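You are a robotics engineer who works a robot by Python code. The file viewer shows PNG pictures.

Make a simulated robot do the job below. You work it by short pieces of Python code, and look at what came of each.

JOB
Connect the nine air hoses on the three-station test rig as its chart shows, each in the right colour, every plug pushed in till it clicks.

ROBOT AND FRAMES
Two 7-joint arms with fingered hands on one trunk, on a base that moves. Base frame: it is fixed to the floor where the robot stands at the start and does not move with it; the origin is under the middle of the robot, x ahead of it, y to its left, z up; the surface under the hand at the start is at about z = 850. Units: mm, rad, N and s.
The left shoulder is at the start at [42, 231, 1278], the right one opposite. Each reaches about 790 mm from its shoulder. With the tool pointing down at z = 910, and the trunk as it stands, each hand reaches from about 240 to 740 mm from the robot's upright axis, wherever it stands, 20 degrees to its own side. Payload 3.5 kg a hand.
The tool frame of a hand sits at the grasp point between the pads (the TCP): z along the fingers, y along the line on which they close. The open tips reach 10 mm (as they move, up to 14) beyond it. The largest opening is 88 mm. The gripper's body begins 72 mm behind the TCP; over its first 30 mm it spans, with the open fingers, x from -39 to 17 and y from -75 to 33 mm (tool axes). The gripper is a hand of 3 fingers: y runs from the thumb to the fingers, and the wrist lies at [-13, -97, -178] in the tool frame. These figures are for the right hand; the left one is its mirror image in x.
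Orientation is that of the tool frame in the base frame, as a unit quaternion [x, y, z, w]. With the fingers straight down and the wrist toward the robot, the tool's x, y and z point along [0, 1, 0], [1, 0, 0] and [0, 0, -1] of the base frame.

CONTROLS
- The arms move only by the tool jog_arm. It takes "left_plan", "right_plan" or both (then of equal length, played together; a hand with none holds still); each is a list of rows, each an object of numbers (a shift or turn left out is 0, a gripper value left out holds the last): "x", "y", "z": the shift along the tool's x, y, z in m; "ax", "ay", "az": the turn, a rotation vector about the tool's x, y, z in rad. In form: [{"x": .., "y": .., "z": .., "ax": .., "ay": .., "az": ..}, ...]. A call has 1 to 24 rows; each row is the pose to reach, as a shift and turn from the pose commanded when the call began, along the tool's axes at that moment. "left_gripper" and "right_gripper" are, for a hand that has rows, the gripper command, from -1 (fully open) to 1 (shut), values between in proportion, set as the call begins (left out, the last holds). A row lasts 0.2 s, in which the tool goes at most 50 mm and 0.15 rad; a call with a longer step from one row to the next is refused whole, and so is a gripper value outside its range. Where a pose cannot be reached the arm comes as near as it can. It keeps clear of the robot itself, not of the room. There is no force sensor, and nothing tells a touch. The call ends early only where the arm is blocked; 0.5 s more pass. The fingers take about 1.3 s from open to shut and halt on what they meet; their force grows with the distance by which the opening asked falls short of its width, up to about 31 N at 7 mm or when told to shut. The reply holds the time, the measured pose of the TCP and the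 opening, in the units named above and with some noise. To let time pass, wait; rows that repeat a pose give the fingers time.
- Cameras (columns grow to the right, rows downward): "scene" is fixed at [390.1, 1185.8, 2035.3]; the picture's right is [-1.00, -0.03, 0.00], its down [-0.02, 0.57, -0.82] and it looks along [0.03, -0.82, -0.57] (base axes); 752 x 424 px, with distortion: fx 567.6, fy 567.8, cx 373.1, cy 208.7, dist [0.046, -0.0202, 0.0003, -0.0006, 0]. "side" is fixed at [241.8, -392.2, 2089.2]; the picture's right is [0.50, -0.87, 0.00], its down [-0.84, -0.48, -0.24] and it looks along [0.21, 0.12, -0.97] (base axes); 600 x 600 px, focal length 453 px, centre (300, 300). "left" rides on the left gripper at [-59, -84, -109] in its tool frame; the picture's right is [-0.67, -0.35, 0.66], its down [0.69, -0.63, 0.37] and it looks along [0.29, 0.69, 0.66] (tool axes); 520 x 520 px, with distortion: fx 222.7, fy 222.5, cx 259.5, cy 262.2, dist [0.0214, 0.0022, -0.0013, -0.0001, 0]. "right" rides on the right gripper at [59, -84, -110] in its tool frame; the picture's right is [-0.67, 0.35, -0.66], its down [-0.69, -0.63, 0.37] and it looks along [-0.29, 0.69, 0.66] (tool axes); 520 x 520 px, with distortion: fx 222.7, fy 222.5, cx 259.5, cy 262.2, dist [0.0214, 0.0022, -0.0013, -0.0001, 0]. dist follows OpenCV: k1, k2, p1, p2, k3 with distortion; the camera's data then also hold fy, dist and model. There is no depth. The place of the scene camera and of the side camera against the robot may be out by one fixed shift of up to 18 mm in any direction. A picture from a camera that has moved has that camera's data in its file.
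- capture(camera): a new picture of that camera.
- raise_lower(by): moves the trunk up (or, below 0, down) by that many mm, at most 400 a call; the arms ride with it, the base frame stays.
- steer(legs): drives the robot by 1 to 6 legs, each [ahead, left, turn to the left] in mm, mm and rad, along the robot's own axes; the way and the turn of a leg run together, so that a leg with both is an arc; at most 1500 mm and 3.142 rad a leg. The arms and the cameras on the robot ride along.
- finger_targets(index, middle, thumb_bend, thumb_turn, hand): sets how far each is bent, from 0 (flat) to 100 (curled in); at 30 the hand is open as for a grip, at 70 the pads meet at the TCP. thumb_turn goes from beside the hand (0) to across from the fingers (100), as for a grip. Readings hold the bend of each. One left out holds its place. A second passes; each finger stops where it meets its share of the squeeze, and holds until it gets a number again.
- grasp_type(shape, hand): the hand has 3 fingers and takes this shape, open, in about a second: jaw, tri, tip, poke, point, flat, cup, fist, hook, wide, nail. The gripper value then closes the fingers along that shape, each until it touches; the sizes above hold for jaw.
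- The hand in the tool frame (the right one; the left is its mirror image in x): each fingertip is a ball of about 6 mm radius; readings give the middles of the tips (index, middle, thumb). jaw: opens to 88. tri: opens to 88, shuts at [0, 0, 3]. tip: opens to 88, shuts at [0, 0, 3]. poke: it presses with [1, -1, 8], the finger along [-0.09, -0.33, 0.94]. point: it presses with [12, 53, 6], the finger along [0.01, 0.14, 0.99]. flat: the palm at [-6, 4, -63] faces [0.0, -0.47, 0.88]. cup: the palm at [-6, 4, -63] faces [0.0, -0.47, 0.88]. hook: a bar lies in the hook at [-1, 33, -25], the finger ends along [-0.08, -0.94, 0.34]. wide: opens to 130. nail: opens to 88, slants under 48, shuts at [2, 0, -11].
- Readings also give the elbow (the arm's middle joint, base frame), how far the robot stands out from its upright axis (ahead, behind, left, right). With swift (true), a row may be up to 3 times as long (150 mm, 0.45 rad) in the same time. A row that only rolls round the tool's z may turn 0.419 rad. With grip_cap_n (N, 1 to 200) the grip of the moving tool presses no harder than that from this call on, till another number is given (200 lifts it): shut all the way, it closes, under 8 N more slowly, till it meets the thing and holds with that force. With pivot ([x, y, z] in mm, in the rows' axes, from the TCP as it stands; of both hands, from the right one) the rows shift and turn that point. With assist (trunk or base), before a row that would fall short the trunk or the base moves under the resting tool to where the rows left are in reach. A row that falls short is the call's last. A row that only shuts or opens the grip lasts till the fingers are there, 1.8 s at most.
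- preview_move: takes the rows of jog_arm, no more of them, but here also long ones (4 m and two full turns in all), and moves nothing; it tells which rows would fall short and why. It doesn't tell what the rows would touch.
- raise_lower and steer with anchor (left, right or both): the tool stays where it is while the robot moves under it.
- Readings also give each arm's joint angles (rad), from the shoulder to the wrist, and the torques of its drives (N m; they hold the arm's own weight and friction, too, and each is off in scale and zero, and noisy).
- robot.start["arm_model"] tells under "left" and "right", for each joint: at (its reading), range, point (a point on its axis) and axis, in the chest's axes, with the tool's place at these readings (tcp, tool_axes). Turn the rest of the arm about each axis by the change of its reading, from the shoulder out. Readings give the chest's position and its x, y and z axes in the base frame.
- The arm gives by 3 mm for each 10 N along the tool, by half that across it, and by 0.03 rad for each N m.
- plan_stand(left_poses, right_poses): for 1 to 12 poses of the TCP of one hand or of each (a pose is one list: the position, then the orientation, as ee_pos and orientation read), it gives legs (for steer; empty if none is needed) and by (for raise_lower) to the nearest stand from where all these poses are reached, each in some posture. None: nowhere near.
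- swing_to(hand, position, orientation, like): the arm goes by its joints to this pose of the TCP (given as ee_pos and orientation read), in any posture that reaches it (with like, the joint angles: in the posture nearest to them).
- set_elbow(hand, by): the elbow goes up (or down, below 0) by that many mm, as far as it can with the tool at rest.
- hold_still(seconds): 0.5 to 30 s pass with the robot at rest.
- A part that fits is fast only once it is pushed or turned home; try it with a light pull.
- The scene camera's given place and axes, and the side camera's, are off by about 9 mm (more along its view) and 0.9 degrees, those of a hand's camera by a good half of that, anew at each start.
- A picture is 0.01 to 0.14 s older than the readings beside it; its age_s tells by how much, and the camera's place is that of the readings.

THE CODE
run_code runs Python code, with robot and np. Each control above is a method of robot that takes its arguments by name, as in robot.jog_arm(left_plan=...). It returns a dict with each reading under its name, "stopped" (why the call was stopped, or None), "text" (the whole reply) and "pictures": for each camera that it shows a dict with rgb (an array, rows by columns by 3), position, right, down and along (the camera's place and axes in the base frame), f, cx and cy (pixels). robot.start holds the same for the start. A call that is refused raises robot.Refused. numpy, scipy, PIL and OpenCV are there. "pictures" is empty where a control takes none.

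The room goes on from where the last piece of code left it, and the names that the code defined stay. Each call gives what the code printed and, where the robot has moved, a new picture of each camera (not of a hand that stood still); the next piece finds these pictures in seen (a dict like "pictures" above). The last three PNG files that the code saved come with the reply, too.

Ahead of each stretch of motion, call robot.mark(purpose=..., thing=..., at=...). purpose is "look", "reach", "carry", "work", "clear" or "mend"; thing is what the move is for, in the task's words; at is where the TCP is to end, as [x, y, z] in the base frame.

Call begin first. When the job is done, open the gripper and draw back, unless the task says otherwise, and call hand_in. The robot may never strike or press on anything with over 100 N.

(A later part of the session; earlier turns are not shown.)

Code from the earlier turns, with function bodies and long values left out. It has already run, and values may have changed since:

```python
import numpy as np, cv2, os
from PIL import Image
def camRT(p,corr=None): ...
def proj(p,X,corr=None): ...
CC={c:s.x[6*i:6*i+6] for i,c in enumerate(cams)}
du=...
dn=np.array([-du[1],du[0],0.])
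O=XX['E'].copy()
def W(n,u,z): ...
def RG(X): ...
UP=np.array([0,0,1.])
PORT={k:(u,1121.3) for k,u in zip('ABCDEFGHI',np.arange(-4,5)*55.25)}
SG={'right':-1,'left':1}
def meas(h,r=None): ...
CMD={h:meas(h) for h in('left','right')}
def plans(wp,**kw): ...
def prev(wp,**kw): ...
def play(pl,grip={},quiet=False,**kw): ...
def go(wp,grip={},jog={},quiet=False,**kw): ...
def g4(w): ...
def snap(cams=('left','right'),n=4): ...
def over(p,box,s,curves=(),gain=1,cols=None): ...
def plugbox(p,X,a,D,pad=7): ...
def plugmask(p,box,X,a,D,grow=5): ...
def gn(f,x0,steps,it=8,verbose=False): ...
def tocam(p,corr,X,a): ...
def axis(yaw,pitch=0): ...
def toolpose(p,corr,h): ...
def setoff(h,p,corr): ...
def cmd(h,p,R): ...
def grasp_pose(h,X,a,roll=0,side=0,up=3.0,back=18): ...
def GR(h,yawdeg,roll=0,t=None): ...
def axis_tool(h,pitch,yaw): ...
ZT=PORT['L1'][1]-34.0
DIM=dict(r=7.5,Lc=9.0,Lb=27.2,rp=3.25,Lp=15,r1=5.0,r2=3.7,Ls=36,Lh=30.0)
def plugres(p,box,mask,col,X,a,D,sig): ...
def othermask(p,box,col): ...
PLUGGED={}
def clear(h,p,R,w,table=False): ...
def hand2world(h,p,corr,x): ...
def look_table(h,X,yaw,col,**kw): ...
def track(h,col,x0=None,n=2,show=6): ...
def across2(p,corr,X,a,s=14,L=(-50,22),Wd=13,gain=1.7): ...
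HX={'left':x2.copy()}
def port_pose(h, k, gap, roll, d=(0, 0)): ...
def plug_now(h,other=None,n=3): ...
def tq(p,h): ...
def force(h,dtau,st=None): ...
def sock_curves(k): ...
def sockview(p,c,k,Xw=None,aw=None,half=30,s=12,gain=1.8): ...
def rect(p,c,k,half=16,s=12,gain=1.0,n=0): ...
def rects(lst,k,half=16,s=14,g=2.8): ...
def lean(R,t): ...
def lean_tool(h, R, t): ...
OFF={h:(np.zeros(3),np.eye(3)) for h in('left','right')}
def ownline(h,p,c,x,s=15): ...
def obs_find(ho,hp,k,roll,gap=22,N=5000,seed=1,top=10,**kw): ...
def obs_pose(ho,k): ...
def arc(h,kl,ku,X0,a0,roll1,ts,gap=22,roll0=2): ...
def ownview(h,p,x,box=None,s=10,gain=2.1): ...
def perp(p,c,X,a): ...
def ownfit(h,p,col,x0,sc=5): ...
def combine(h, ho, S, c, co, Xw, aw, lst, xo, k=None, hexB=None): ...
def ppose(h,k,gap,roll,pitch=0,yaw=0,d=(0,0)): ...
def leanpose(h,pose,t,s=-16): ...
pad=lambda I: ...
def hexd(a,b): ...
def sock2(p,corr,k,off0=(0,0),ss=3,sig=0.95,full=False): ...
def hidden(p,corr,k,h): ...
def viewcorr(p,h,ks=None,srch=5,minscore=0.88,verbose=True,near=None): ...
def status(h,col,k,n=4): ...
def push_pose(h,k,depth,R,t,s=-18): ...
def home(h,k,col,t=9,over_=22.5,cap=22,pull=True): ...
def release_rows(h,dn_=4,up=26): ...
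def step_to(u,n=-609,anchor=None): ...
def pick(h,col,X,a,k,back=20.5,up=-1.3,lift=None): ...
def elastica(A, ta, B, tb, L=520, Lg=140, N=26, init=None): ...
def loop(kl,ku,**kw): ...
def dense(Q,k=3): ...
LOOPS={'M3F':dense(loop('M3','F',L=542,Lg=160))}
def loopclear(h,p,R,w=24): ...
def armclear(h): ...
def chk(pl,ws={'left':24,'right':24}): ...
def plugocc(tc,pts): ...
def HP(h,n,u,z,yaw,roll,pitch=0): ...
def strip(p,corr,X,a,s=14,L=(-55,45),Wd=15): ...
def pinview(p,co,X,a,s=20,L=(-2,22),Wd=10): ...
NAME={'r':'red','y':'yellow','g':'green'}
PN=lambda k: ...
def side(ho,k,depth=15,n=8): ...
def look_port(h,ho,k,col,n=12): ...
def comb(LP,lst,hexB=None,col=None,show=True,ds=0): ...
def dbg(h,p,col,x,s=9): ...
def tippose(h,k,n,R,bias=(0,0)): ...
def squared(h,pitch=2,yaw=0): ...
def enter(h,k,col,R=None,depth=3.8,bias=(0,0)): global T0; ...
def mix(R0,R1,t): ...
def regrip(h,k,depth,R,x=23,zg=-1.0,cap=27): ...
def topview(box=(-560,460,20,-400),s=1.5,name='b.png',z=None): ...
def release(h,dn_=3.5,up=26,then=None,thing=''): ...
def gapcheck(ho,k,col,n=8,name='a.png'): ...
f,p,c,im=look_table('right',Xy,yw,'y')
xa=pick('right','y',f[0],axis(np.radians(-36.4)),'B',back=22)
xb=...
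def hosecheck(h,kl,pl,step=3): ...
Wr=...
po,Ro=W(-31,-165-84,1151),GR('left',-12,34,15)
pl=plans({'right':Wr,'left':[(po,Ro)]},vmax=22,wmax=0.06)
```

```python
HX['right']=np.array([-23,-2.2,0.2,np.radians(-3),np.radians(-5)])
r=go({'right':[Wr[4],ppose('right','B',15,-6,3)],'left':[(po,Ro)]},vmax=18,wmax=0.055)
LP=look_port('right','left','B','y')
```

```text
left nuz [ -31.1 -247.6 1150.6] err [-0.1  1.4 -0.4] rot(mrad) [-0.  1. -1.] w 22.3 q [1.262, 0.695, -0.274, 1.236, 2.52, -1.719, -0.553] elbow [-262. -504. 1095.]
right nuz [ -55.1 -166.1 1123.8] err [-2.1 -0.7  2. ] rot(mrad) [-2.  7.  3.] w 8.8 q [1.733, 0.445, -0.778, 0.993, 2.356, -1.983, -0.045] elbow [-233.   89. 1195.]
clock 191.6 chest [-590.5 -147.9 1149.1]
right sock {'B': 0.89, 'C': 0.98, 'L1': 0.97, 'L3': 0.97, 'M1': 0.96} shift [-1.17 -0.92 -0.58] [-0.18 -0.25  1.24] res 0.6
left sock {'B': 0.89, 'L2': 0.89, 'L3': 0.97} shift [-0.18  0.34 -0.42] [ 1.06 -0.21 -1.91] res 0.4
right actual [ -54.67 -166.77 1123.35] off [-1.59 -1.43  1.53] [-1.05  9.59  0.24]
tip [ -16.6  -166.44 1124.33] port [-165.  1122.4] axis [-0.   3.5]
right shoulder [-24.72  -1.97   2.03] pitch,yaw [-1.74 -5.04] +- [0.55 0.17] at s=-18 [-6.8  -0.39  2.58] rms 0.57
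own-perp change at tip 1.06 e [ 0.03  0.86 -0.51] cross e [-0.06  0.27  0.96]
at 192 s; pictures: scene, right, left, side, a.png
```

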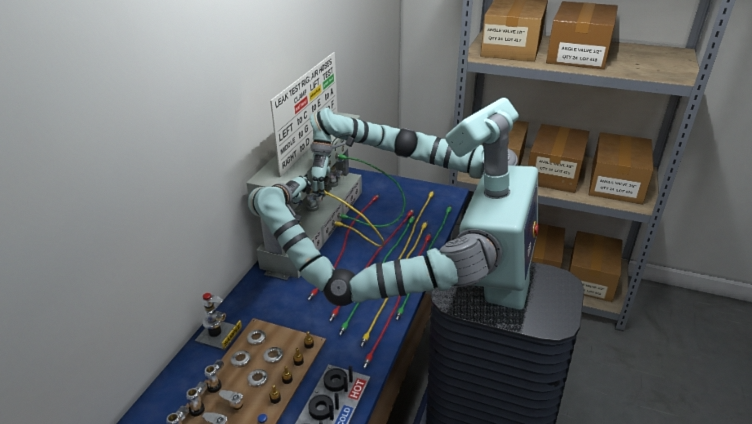

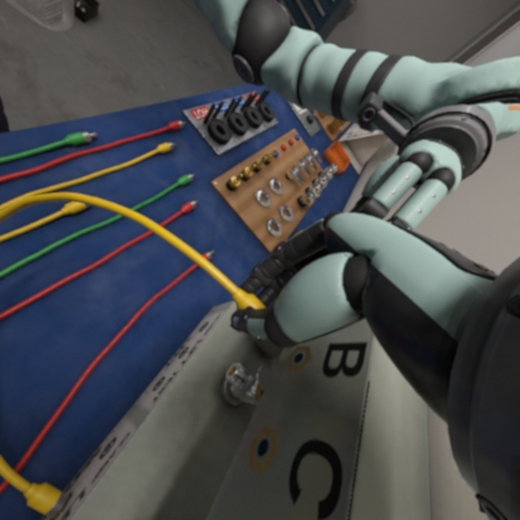

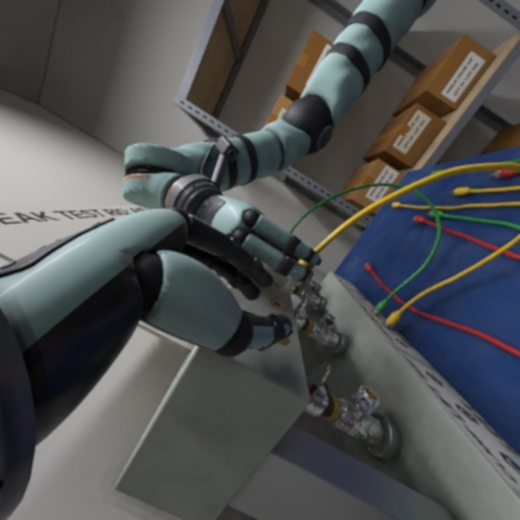

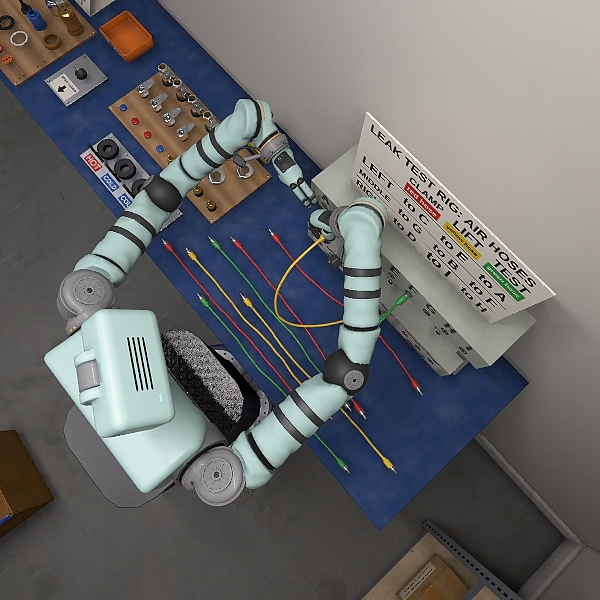

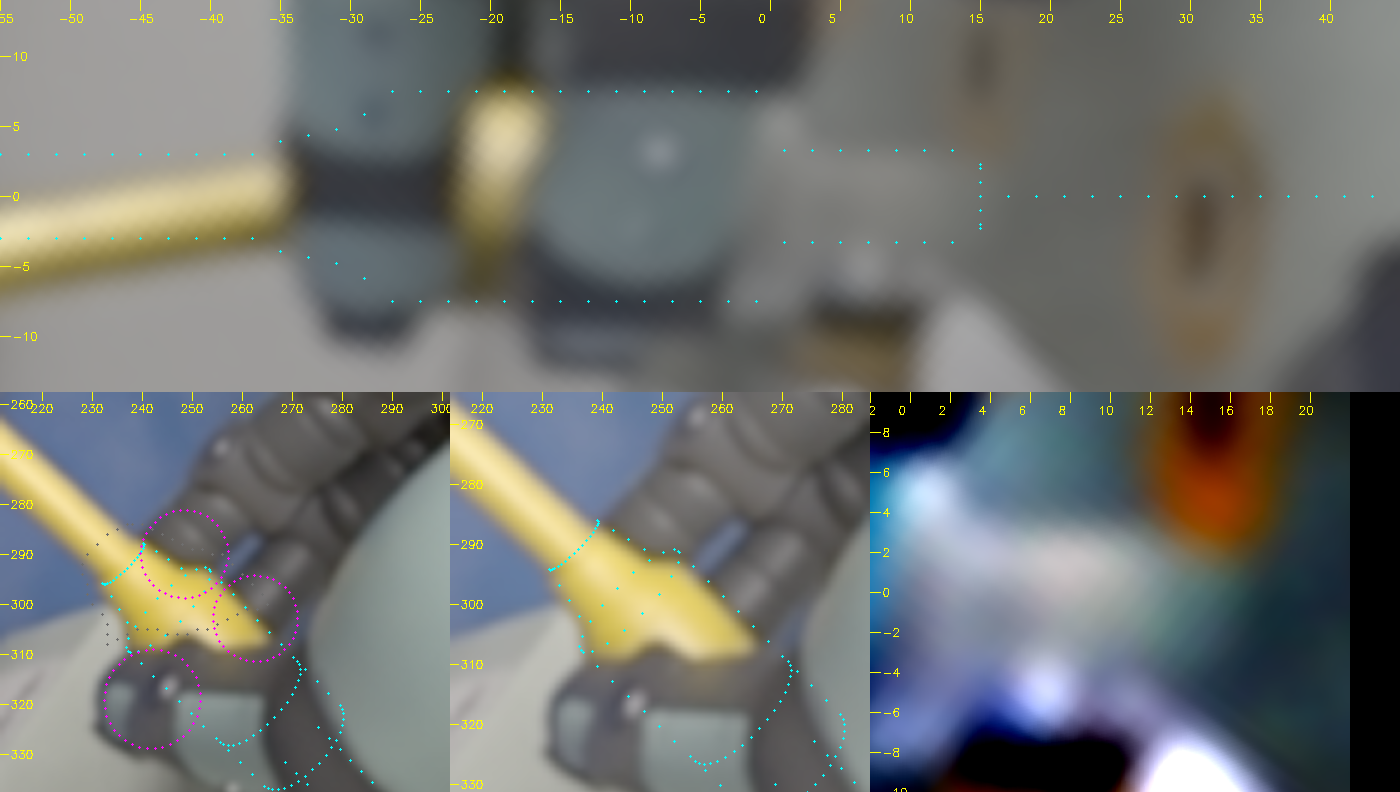

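```python
def bshift(ref,cur,s=8):
    # ref: small strip, cur: bigger strip (3 mm margin)
    f=lambda I:(I-cv2.GaussianBlur(I,(0,0),5*s)).astype(np.float32)
    M=cv2.matchTemplate(f(cur),f(ref)[3*s:-3*s,3*s:-3*s],cv2.TM_CCOEFF_NORMED); y,x=np.unravel_index(M.argmax(),M.shape)
    return (3*s-y)/s,(x-3*s)/s,float(M.max())
def approach(LP,X2,a2,col,R=None,gap=4.5,enter_=True,wown=0.6):
    h,ho,k=LP['h'],LP['ho'],LP['k']; R=OFF[h][1]@CMD[h][1] if R is None else R
    kw=dict(s=8,L=(-47,3),Wd=14); ref=strip(LP['S'][ho],LP['co'],X2,a2,**kw); n0=RG(X2+15*a2)[0]
    robot.mark(purpose='work',thing=NAME[col]+' hose plug into port '+PN(k),at=[float(v) for v in tippose(h,k,15,R)[0]])
    go({h:[cmd(h,*tippose(h,k,d,R)) for d in((n0-gap)/2,-gap)]},vmax=5,wmax=0.03,quiet=True)
    S=snap(('left','right'),8); c,_=viewcorr(S[h],h,near=k,verbose=False); co,oo=viewcorr(S[ho],ho,near=k,verbose=False); setoff(h,S[h],c)
    Xw,aw=hand2world(h,S[h],c,HX[h]); dB,dS,sc=bshift(ref,strip(S[ho],co,Xw,aw,**kw))
    xo,im=ownfit(h,S[h],col,HX[h]); Xo,ao=hand2world(h,S[h],c,xo); eo=perp(S[h],c,Xw,aw); ec=perp(S[ho],co,Xw,aw); do=((Xo+15*ao)-(Xw+15*aw))@eo
    d=np.linalg.solve(np.array([eo,ec,aw]),[wown*do,dB if sc>0.6 else 0,0]); tip=RG(Xw+15*aw+d)
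    print(f'cross shift {dB:.2f} along {dS:.2f} match {sc:.2f}; own {do:.2f}; tip',tip.round(2),'port',np.round(PORT[k],1))
    Image.fromarray(np.hstack([across2(S[ho],co,Xw,aw,s=12,L=(-50,30),Wd=14)[:330],pinview(S[ho],co,Xw,aw,s=16,L=(0,26),Wd=10.4)[:330]])).save('b.png')
    bias=-RG(O+d)[1:]
    if not enter_ or np.linalg.norm(tip[1:]-PORT[k])>3.5 or abs(do)>2: print('NOT ENTERED'); return bias
    x,p,c=enter(h,k,col,None,bias=bias); side(ho,k,4); return bias
X2,a2=comb(LP,[(-36,-0.1),(-19,0.1),(10,-0.3)],hexB=-2.7,col='y',show=False)
bias=approach(LP,X2,a2,'y',R=squared('right',3.5,0))
```

```text
socket predicted -2.4 seen -2.7
own offs [[-28.71, 0.44], [-9.02, 0.71], [10.57, 0.98]] HX [-22.94  -3.07   0.42] [-2.4 -5.6] tip [ -16.58 -165.38 1124.08] axis [0.6 3.1]
right shoulder [-24.    -3.21   0.7 ] pitch,yaw [-1.39 -5.56] +- [0.55 0.17] at s=-18 [-6.09 -1.47  1.13] rms 0.58
socket predicted -2.4 seen -2.7
own offs [[-28.78, 0.33], [-8.83, 0.83], [11.02, 1.32]] HX [-22.92  -3.28   0.5 ] [-2.2 -6.2] tip [ -16.58 -165.01 1123.98] axis [1.2 2.9]
right actual [ -41.93 -165.57 1121.02] off [-0.37 -1.06  1.18] [ 1.8   4.01 -4.46]
right shoulder [-23.94  -3.18   0.98] pitch,yaw [-1.16 -6.2 ] +- [0.65 0.17] at s=-18 [-6.05 -1.23  1.34] rms 0.65
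cross shift 0.62 along 0.38 match 0.94; own 0.32; tip [  -3.31 -163.92 1122.37] port [-165.  1122.4]
right shoulder [-23.78  -3.19  -0.08] pitch,yaw [-2.9  -6.13] +- [0.51 0.17] at s=-18 [-5.9  -1.27  0.82] rms 0.68
hand pushes (n,u,z) [ 2.01  0.09 -0.92] res [ 0.07  0.16 -0.16  0.4  -0.04  0.01  0.02]
TCP [ -35.9 -166.8 1120.6] lag [-1.1 -0.2 -0.5] depth 3.1 tip [-166.  1122.1] w 8.4 [[4.1, 9.0, 2.7], [-9.7, 10.2, 2.6], [0.5, -12.3, 2.7]]
at 195 s; pictures: scene, right, side, b.png, t.png, a.png
```

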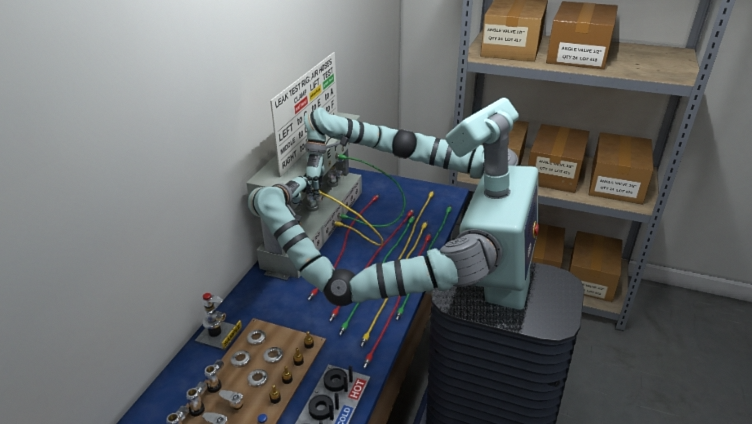

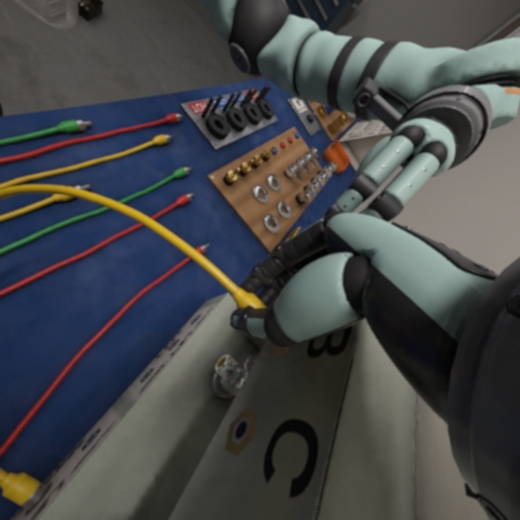

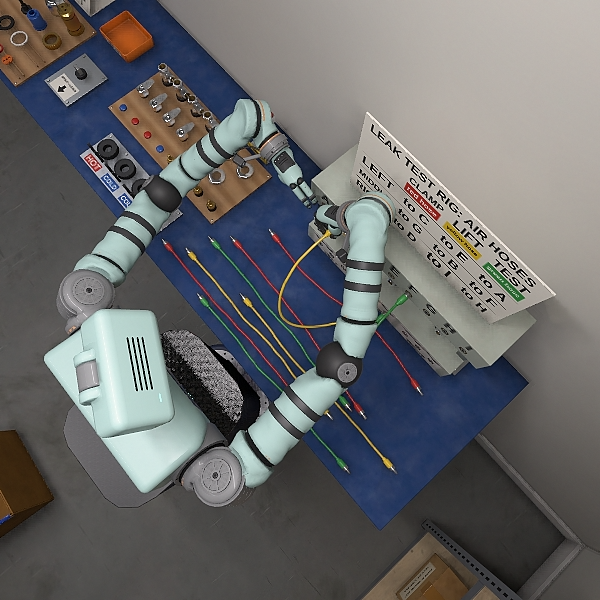

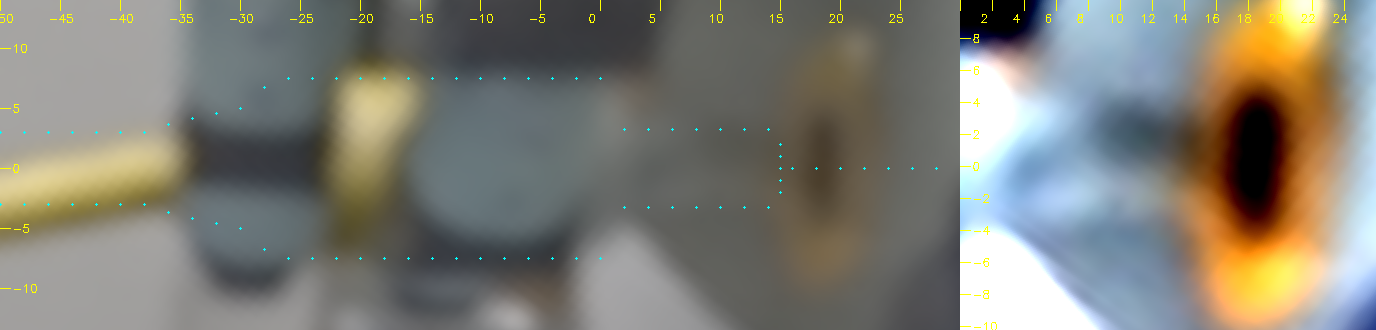

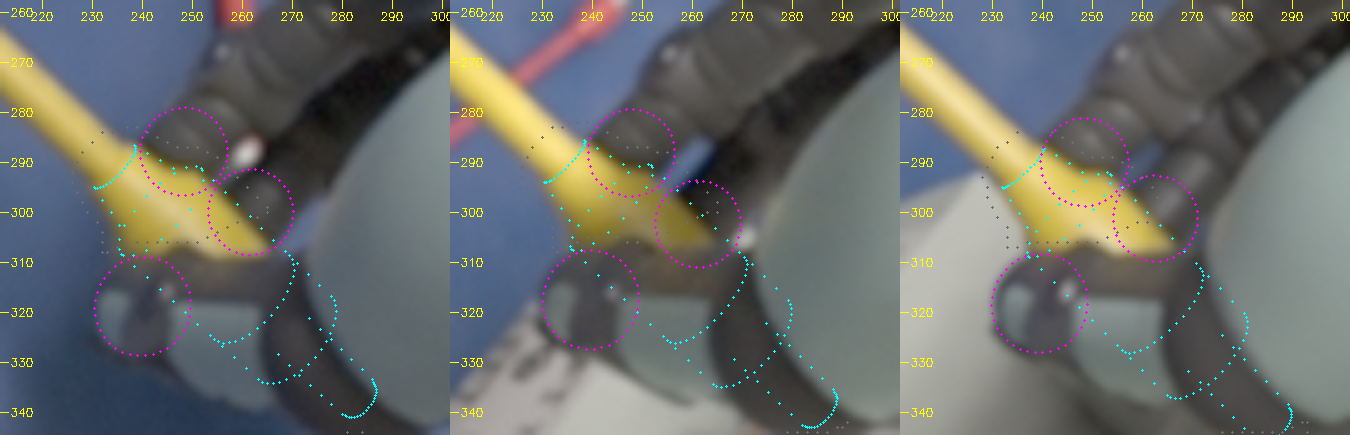

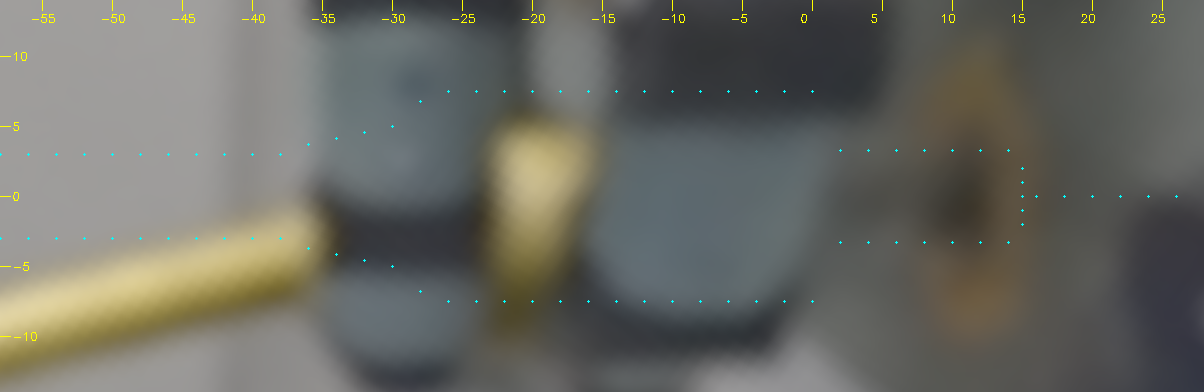

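```python
def home(h,ho,k,col,t=9,over_=25.5,cap=25):
    R=OFF[h][1]@CMD[h][1]; P=lambda d,t_:cmd(h,*push_pose(h,k,d,R,t_))
    print('clear',clear(h,*push_pose(h,k,9,R,t*0.35),9)[:2],clear(h,*push_pose(h,k,20,R,t),9)[:2])
    go({h:[P(9,t*0.35)]},vmax=4,wmax=0.04,quiet=True)
    go({h:[P(14,t*0.85),P(over_,t)]},{h:g4(1)},{'grip_cap_n':cap},vmax=4,wmax=0.04,quiet=True)
    x_=HX[h].copy(); x_[0]-=SG[h]*3; x_[3]+=np.radians(t); x_[2]+=18*np.radians(t); HX[h]=x_
    x,p,c=status(h,col,k); A=sideim(ho,k); lag=(toolpose(p,c,h)[0]-CMD[h][0]-OFF[h][0])@dn; lag=0.5*(lag+(meas(h)[0]-CMD[h][0]-OFF[h][0])@dn)
    cp,cR=CMD[h]; go({h:[(cp-(9-min(lag,-3))*dn,cR)]},vmax=7,quiet=True); HX[h][0]+=SG[h]*3
    x,p,c=status(h,col,k); Image.fromarray(np.vstack([A,sideim(ho,k)])).save('a.png'); return x,p,c
def sideim(ho,k,depth=15,n=8):
    q=snap((ho,),n)[ho]; co,_=viewcorr(q,ho,near=k,verbose=False); return across2(q,co,W(depth-15,*PORT[k]),dn,s=12,L=(-58,20),Wd=12)
x,p,c=home('right','left','B','y')
```

```text
clear [(14.3, 'beam', 'f'), (34.1, 'chart', 'w')] [(4.7, 'beam', 'f'), (41.3, 'chart', 'w')]
right shoulder [-15.26  -3.17   0.36] pitch,yaw [ 7.61 -6.27] +- [0.43 0.17] at s=-18 [ 2.47 -1.21 -2.01] rms 1.36
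hand pushes (n,u,z) [18.08 -0.12 -0.97] res [-0.21  0.28 -0.1   1.05 -0.12  0.02  0.12]
TCP [ -18.3 -165.9 1124.2] lag [-5.  -0.   1.6] depth 12.0 tip [-164.5 1127.2] w 6.7 [[5.1, 10.9, 4.1], [-8.6, 10.4, 4.0], [5.9, -9.2, 2.3]]
right shoulder [-21.04  -3.25   1.  ] pitch,yaw [ 4.77 -6.34] +- [0.49 0.17] at s=-18 [-3.21 -1.26 -0.49] rms 0.99
hand pushes (n,u,z) [-14.62   2.36  -5.69] res [-0.75  0.55  0.23  0.18  0.02  0.06  0.01]
TCP [ -22.8 -164.4 1123. ] lag [4.4 1.4 0.5] depth 13.4 tip [-163.4 1127.2] w 5.6 [[4.8, 9.9, 3.6], [-9.8, 9.7, 4.0], [2.7, -10.4, 1.8]]
at 199 s; pictures: scene, right, side, t.png, a.png
```

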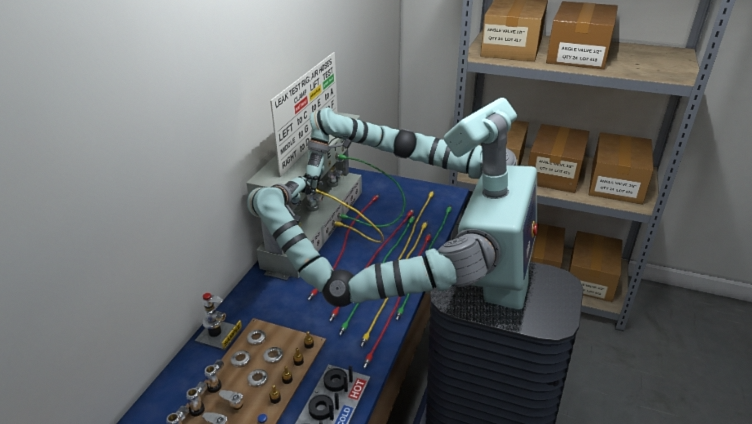

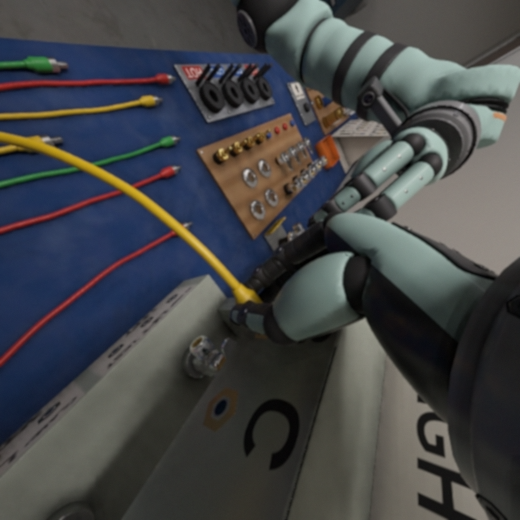

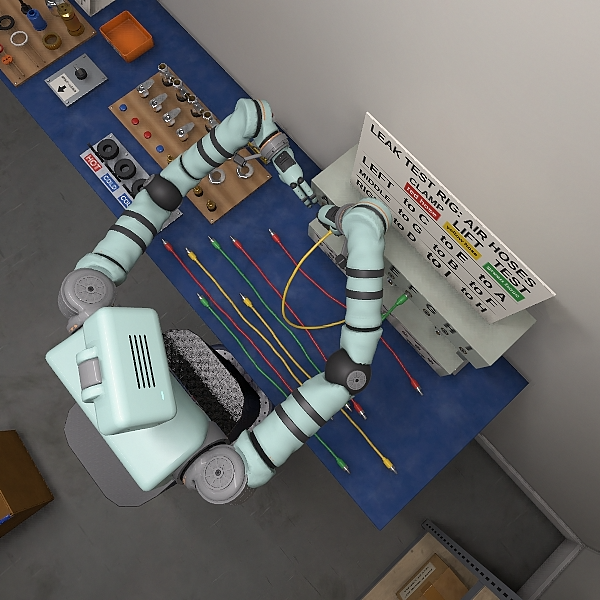

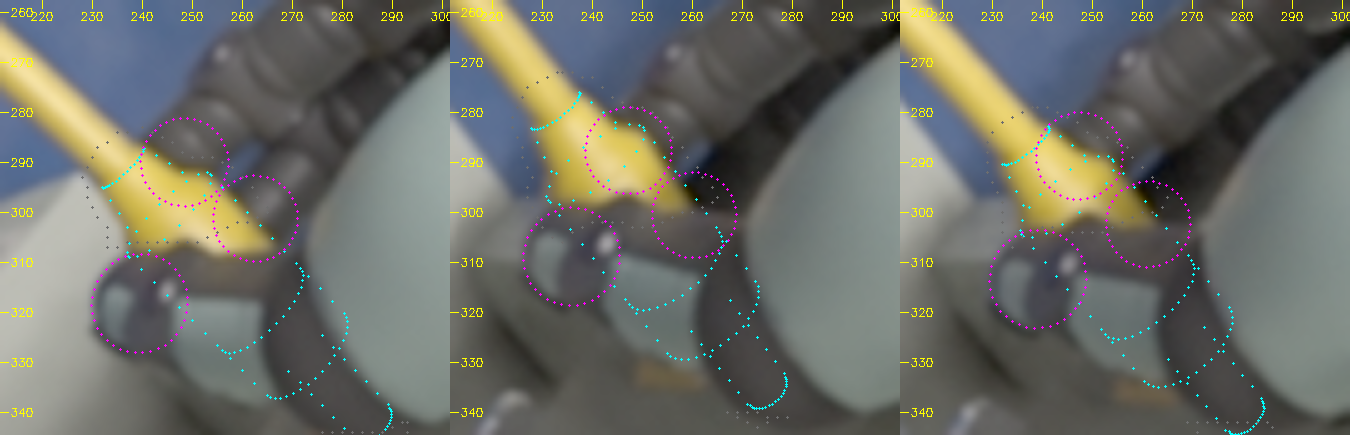

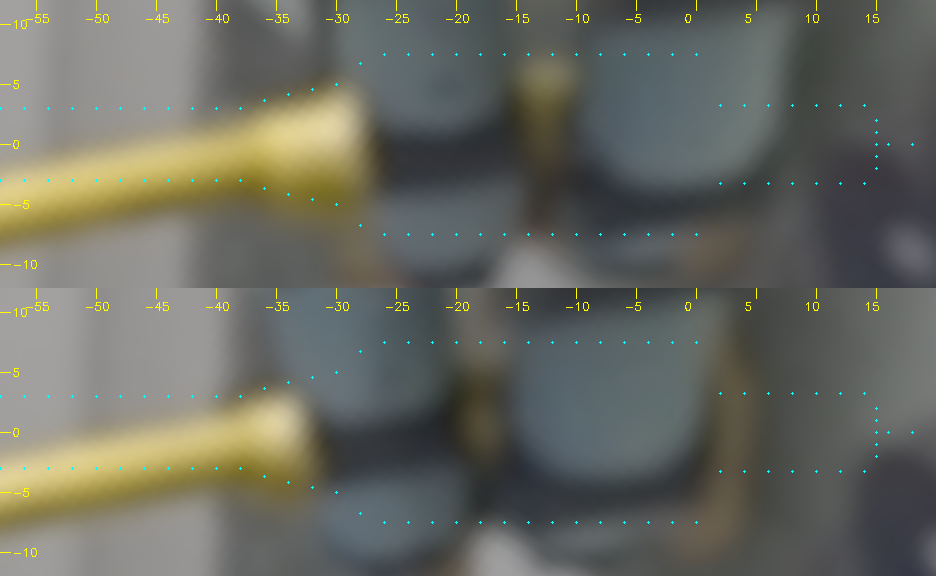

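```python
release('right',dn_=5,thing='yellow hose plug in port B'); PLUGGED['B']='y'; LOOPS['M2B']=dense(loop('M2','B',L=542,Lg=160)); OFF['right']=(np.zeros(3),np.eye(3))
wr=[(W(-70,-100,1185),GR('right',0,2,14)),(W(-85,70,1190),GR('right',0,12,14)),(W(-95,170,1100),GR('right',4,20,16)),(W(-70,135,975),GR('right',8,22,18))]
pl=plans({'right':wr},vmax=42,wmax=0.13); chk(pl); r=play(pl)
q,co=gapcheck('left','B','y')
S=snap(('side','scene','right'),4); cr,_=viewcorr(S['right'],'right')
cv=lambda p,c:[proj(p,W(*L[::2].T),c) for L in LOOPS.values()]
Image.fromarray(np.hstack([over(S['side'],(260,210,430,400),3,cv(S['side'],CC['side'])),over(S['scene'],(300,140,414,254),5,cv(S['scene'],CC['scene']))])).save('b.png')
```

```text
right least clearance ((19.7, 'plugB', 'f'), 0) of 15
hand gap 38.8
right loops ((22, 'M2B', 'f'), 0)
left nuz [ -31.5 -246.1 1150.7] err [-0.5  2.9 -0.3] rot(mrad) [ 2.  2. -5.] w 22.3 q [1.257, 0.691, -0.274, 1.229, 2.519, -1.721, -0.562] elbow [-264. -504. 1093.]
right nuz [-70.1 134.6 976. ] err [-0.1 -0.4  1. ] rot(mrad) [1. 2. 0.] w 22.9 q [0.735, 0.885, -0.073, 1.365, 2.499, -1.869, -0.866] elbow [-370.  299. 1014.]
clock 204.8 chest [-590.8 -146.4 1151.2]
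right sock {'M1': 0.95, 'R1': 0.97, 'R2': 0.97} shift [-0.06 -0.74 -0.09] [ 1.18 -1.21 -0.46] res 0.3
at 205 s; pictures: scene, right, side, a.png, b.png
```

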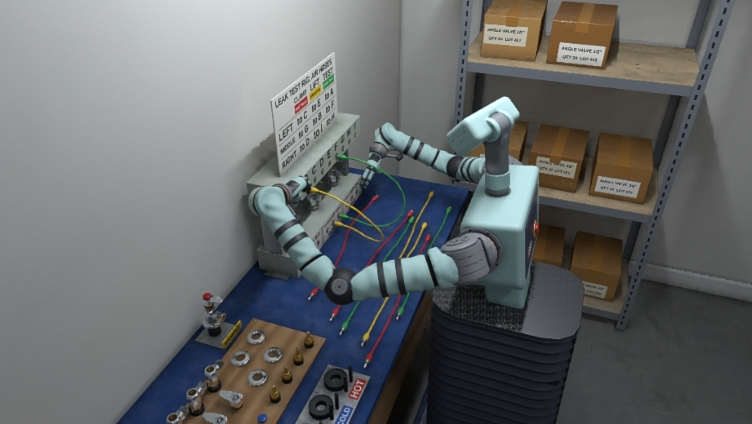

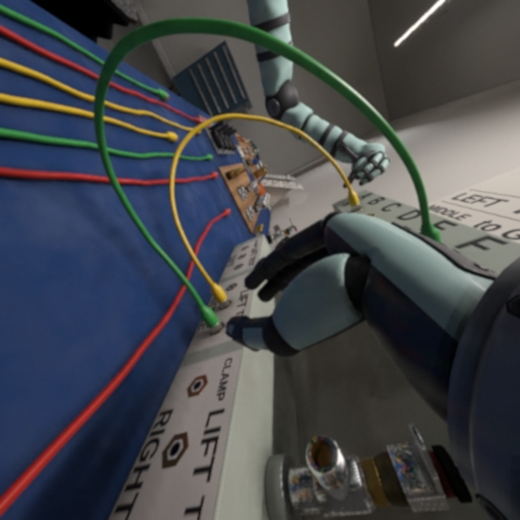

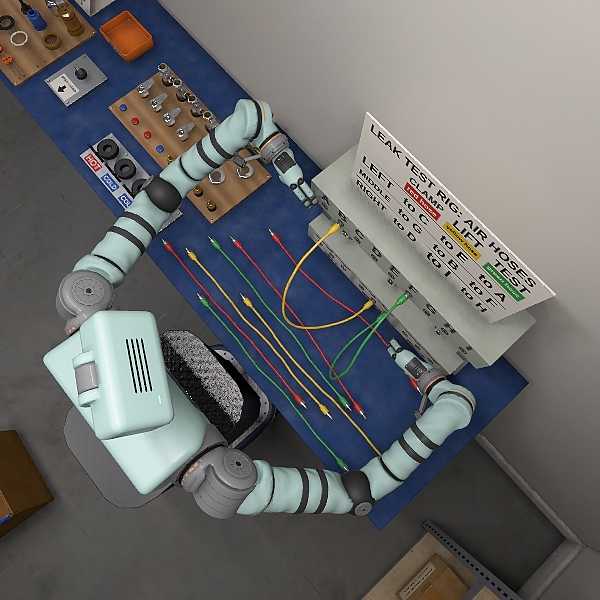

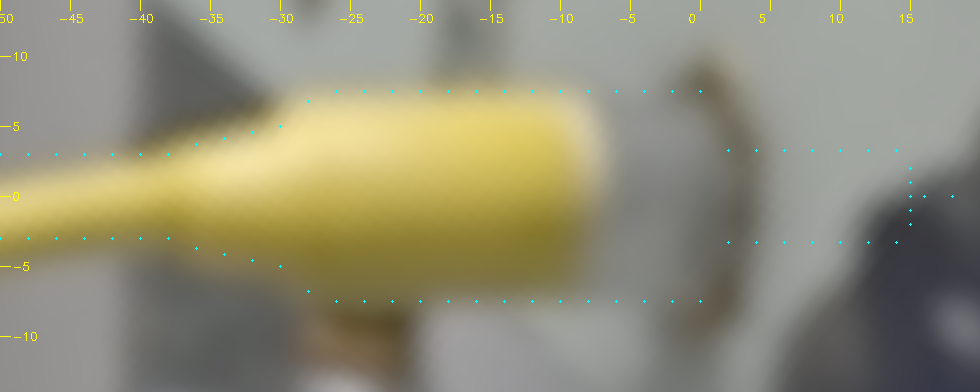

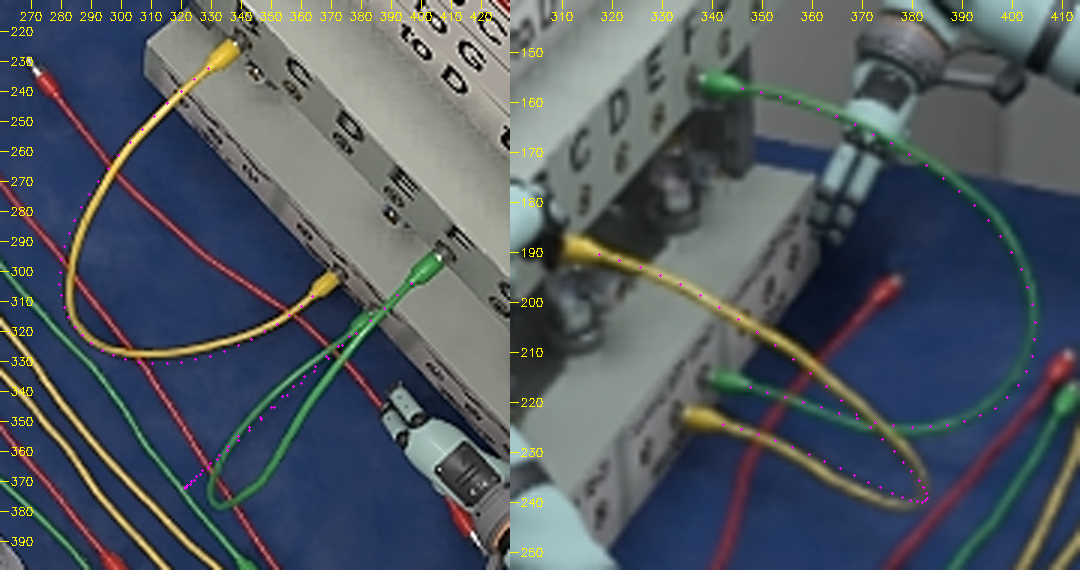

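```python
def seat(p,c,k,col,show=None):
    u,z=PORT[k]; un=lambda x:tocam(p,c,W(x[0],u+x[1],z+x[2]),axis(x[3],x[4])); x0=np.zeros(5)
    for it in range(3):
        Xc,ac=un(x0); box=plugbox(p,Xc,ac,DIM,7); mask=plugmask(p,box,Xc,ac,DIM,4)&~othermask(p,box,col)
        x0,r,sd=gn(lambda x:np.r_[plugres(p,box,mask,col,*un(x),DIM,2.0 if it==0 else 1.4)[0]/0.1,x[1]/0.3,x[2]/0.3,x[3]/0.015,x[4]/0.015],x0,np.array([.3,.3,.3,.015,.015]),8)
    v=RG(O+camRT(p,c)[1]-W(0,u,z)); print(k,p['cam'],'shoulder n',x0[0].round(2),'lat',x0[1:3].round(1),np.degrees(x0[3:]).round(1),'dist',np.linalg.norm(v).round(),'behind',np.degrees(np.arcsin(-v[0]/np.linalg.norm(v))).round(),'rms',np.sqrt(np.mean(r*r)).round(2))
    return x0[0]
S=snap(('left','right'),12); cl,_=viewcorr(S['left'],'left',near='B'); cr,_=viewcorr(S['right'],'right')
for h,c_ in(('left',cl),('right',cr)):
    for k,col in PLUGGED.items():
        try: seat(S[h],c_,k,col)
        except Exception as e: print(h,k,'-')
Image.fromarray(np.vstack([across2(S[h],c_,W(0,*PORT[k]),dn,s=12,L=(-50,15),Wd=13) for h,c_,k in(('left',cl,'B'),('right',cr,'B'),('right',cr,'M2'),('right',cr,'M3'))])).save('a.png')
```

```text
left sock {'D': 0.98, 'L2': 0.91, 'L3': 0.98} shift [0.18 0.16 0.29] [ 0.18 -0.99 -0.67] res 0.2
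right sock {'M1': 0.94, 'R1': 0.97, 'R2': 0.97} shift [-0.05 -0.74 -0.09] [ 1.19 -1.27 -0.5 ] res 0.3
M3 left shoulder n -1.39 lat [0.8 1.7] [-1.3 -0.8] dist 522.0 behind 9.0 rms 0.72
F left shoulder n -1.3 lat [ 0.  -0.2] [0.1 0.9] dist 443.0 behind 11.0 rms 0.97
M2 left shoulder n 0.1 lat [1.5 1.7] [-1.5  1.5] dist 484.0 behind 10.0 rms 0.81
B left shoulder n -1.93 lat [0.4 1. ] [-1.2  2.1] dist 235.0 behind 21.0 rms 0.96
M3 right shoulder n -1.12 lat [-0.7  0.5] [-0.2  0. ] dist 286.0 behind 29.0 rms 0.69
F right shoulder n -8.55 lat [-2.9  1.2] [ 8.1 10.4] dist 263.0 behind 32.0 rms 2.26
M2 right shoulder n -0.27 lat [-0.8  1.4] [-0.1  1.6] dist 322.0 behind 26.0 rms 0.84
B right shoulder n -1.93 lat [0.2 0.9] [-0.5  1.7] dist 453.0 behind 18.0 rms 0.76
at 205 s; pictures: a.png
```

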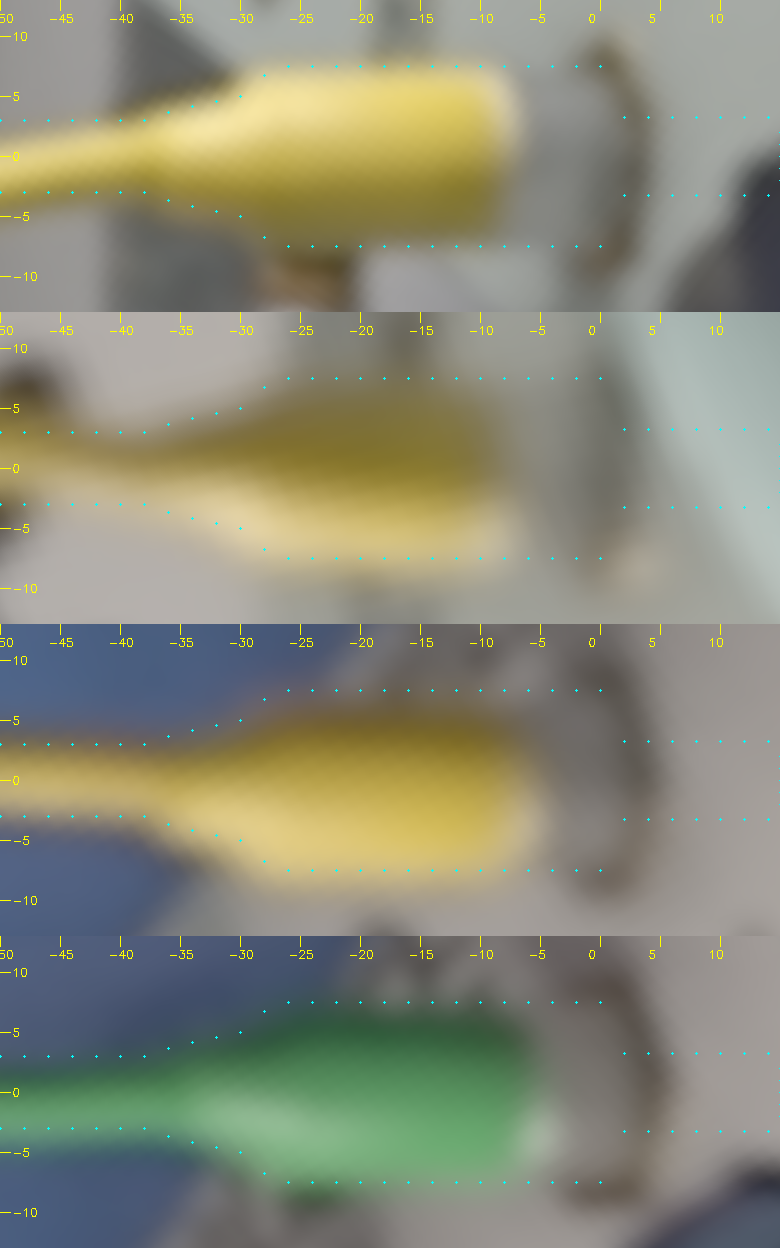

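```python
def obs_low(ho,k,du_=76):
    u,z=PORT[k]; return W(-28,u-SG[ho]*du_,z+48),GR(ho,-8*SG[ho],22,20)
OFF={h:(np.zeros(3),np.eye(3)) for h in('left','right')}
Xr=W(-79,-338,ZT+7.5); yw=np.radians(90); gp,gR=grasp_pose('left',Xr,axis(yw),roll=2,side=0,up=-0.6,back=22)
po,Ro=obs_low('right','M1')
wp={'left':[(W(-70,-290,1120),GR('left',15,24,12)),(gp+110*UP+W(-15,0,0)-O,GR('left',70,6,3)),(gp+28*UP,gR)],'right':[(W(-45,90,945),Ro),(po,Ro)]}
pl=plans(wp,vmax=42,wmax=0.13); chk(pl); prev(wp,vmax=42,wmax=0.13)
robot.mark(purpose='reach',thing='red hose, first plug',at=[float(v) for v in gp])
r=play(pl); print(armclear('left'),armclear('right'))
f,p,c,im=look_table('left',Xr,yw,'r'); Image.fromarray(im).save('a.png')
```

```text
left least clearance ((24.2, 'beam', 'f'), 0) of 16
right least clearance ((17.7, 'base', 'f'), 15) of 16
hand gap 275.9
left loops ((72, 'M2B', 'f'), 0)
right loops ((31, 'M3F', 't'), 14)
16 every row is in reach
left fingertips at the last pose, as now bent (base frame): [[634.0, -118.0, 885.0], [639.0, -105.0, 885.0], [603.0, -102.0, 883.0]]
right fingertips at the last pose, as now bent (base frame): [[556.0, -431.0, 937.0], [570.0, -435.0, 941.0], [554.0, -464.0, 927.0]]
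left nuz [ -78.3 -314.   887.2] err [ 0.7  2.  -0. ] rot(mrad) [-1.  1. -2.] w 22.3 q [0.887, 0.866, -0.784, 1.993, 1.086, -1.737, 1.618] elbow [-339. -567. 1019.]
right nuz [-28.2  28.2 936.8] err [-0.2  0.2  2.5] rot(mrad) [ 6.  5. -4.] w 22.9 q [0.824, 0.639, -0.169, 1.325, 2.19, -1.672, -0.929] elbow [-330.  234.  983.]
clock 209.0 chest [-592.  -147.7 1150.7]
[(121, 'M2B'), (335, 'M3F')] [(99, 'M3F'), (208, 'M2B')]
left sock {'L1': 0.98, 'L2': 0.98} shift [0.47 0.79 0.59] [ 0.98  0.05 -0.37] res 0.0
left actual [ -79.27 -313.91  887.7 ] off [-0.29  2.09  0.48] [ 1.36 -0.78 -0.91]
plug [ -77.37 -337.79] yaw deg 85.7 rms 1.71
at 209 s; pictures: scene, right, left, side, a.png
```

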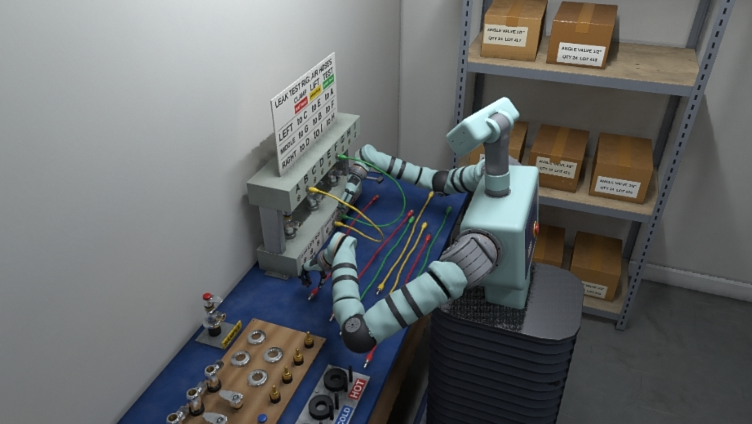

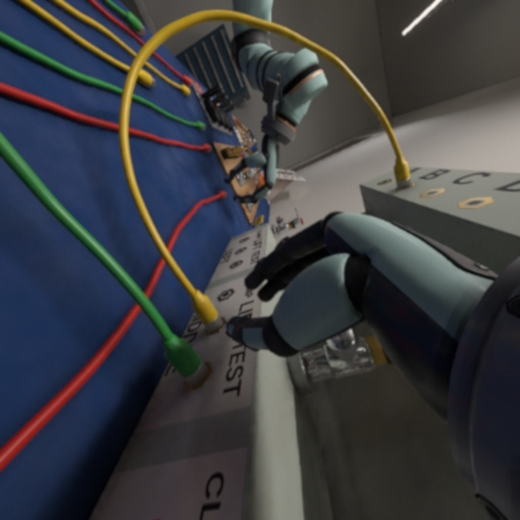

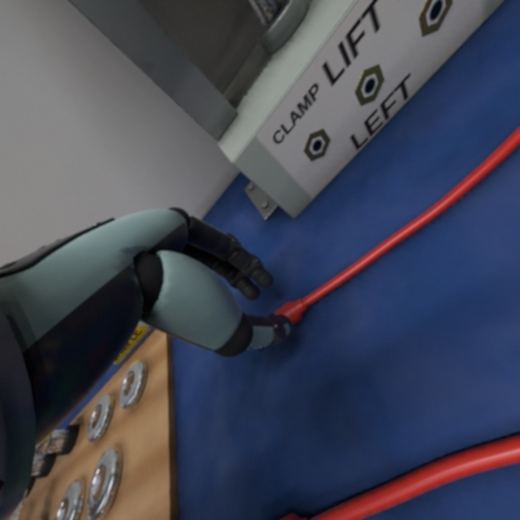

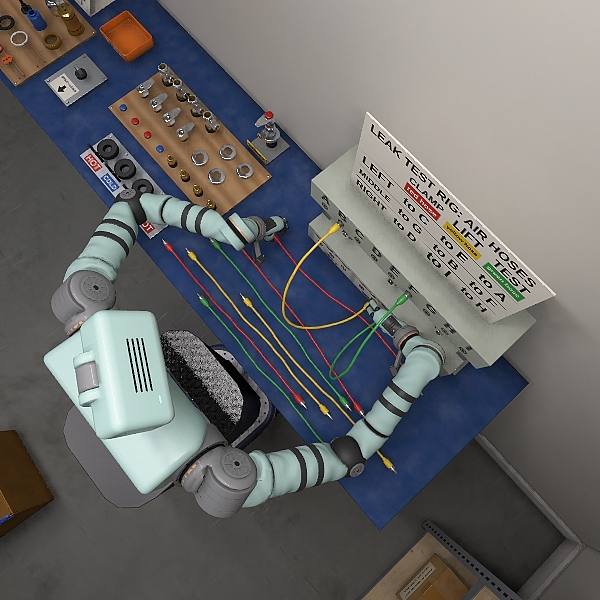

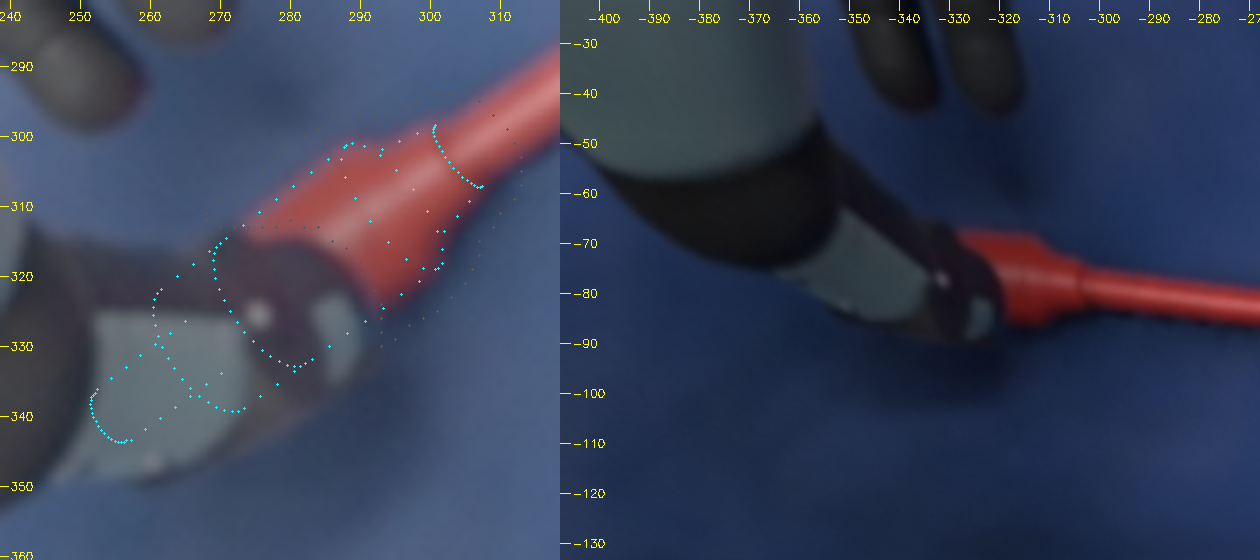

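```python
xa=pick('left','r',f[0],f[1],'M1',back=22)
if xa is not None:
    HX['left']=np.r_[xa[0],-0.5,0.7,np.radians(-2),0]; OFF['left']=(np.zeros(3),np.eye(3))
    robot.mark(purpose='carry',thing='red hose, first plug, to MIDDLE CLAMP port',at=[float(v) for v in W(-55,-48,886)])
    Wl=[HP('left',-77,-336,878,82,2,2),HP('left',-72,-315,886,58,4,3),HP('left',-64,-255,886,32,7,4),HP('left',-56,-170,885,14,10,4)]
    pl=plans({'left':Wl},vmax=20,wmax=0.08); chk(pl,{'left':10,'right':24})
    r=play(pl); xb,pb_=track('left','r',xa,show=3)
```

```text
left sock {'L1': 0.98, 'L2': 0.98} shift [ 0.44 -0.61  0.81] [ 0.17 -0.85 -0.38] res 0.1
left actual [ -78.49 -316.64  860.86] off [0.19 1.3  2.81] [ 4.55 -4.21  0.96]
left shoulder [20.08  1.65  2.26] pitch,yaw [3.64 5.05] +- [1.15 0.93] at s=-18 [2.19 0.06 1.13] rms 0.74
tips [[-5.0, 16.9, 3.3], [9.0, 16.9, 3.2], [0.2, -18.0, 3.1]]
t 211.8 w 8.0 [[-5.2, 8.8, 3.4], [9.0, 8.6, 3.0], [-0.2, -13.5, 3.2]]
left shoulder [22.98 -3.31  2.38] pitch,yaw [-0.81 -3.95] +- [0.62 0.53] at s=-18 [ 5.03 -2.07  2.63] rms 0.71
left least clearance ((55.2, 'base', 'f'), 8) of 18
hand gap 149.9
left loops ((88, 'M2B', 'w'), 17)
left nuz [ -79.1 -163.5  884.8] err [-0.9  0.7 -0.2] rot(mrad) [-3. -2.  1.] w 8.6 q [1.044, 0.667, -0.855, 1.583, 1.714, -1.091, -0.188] elbow [-290. -507. 1020.]
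right nuz [-28.7  28.4 935.6] err [-0.7  0.4  1.3] rot(mrad) [ 6.  5. -4.] w 22.9 q [0.824, 0.641, -0.169, 1.326, 2.19, -1.672, -0.929] elbow [-334.  234.  984.]
clock 215.9 chest [-589.7 -146.8 1150.3]
t 215.9 w 8.6 [[-3.9, 8.8, 2.8], [9.0, 8.6, 3.0], [-0.2, -13.5, 3.2]]
left shoulder [22.81 -3.8   0.92] pitch,yaw [-0.09 -4.42] +- [0.66 0.53] at s=-18 [ 4.86 -2.41  0.94] rms 0.72
at 216 s; pictures: scene, left, side, a.png, t.png
```

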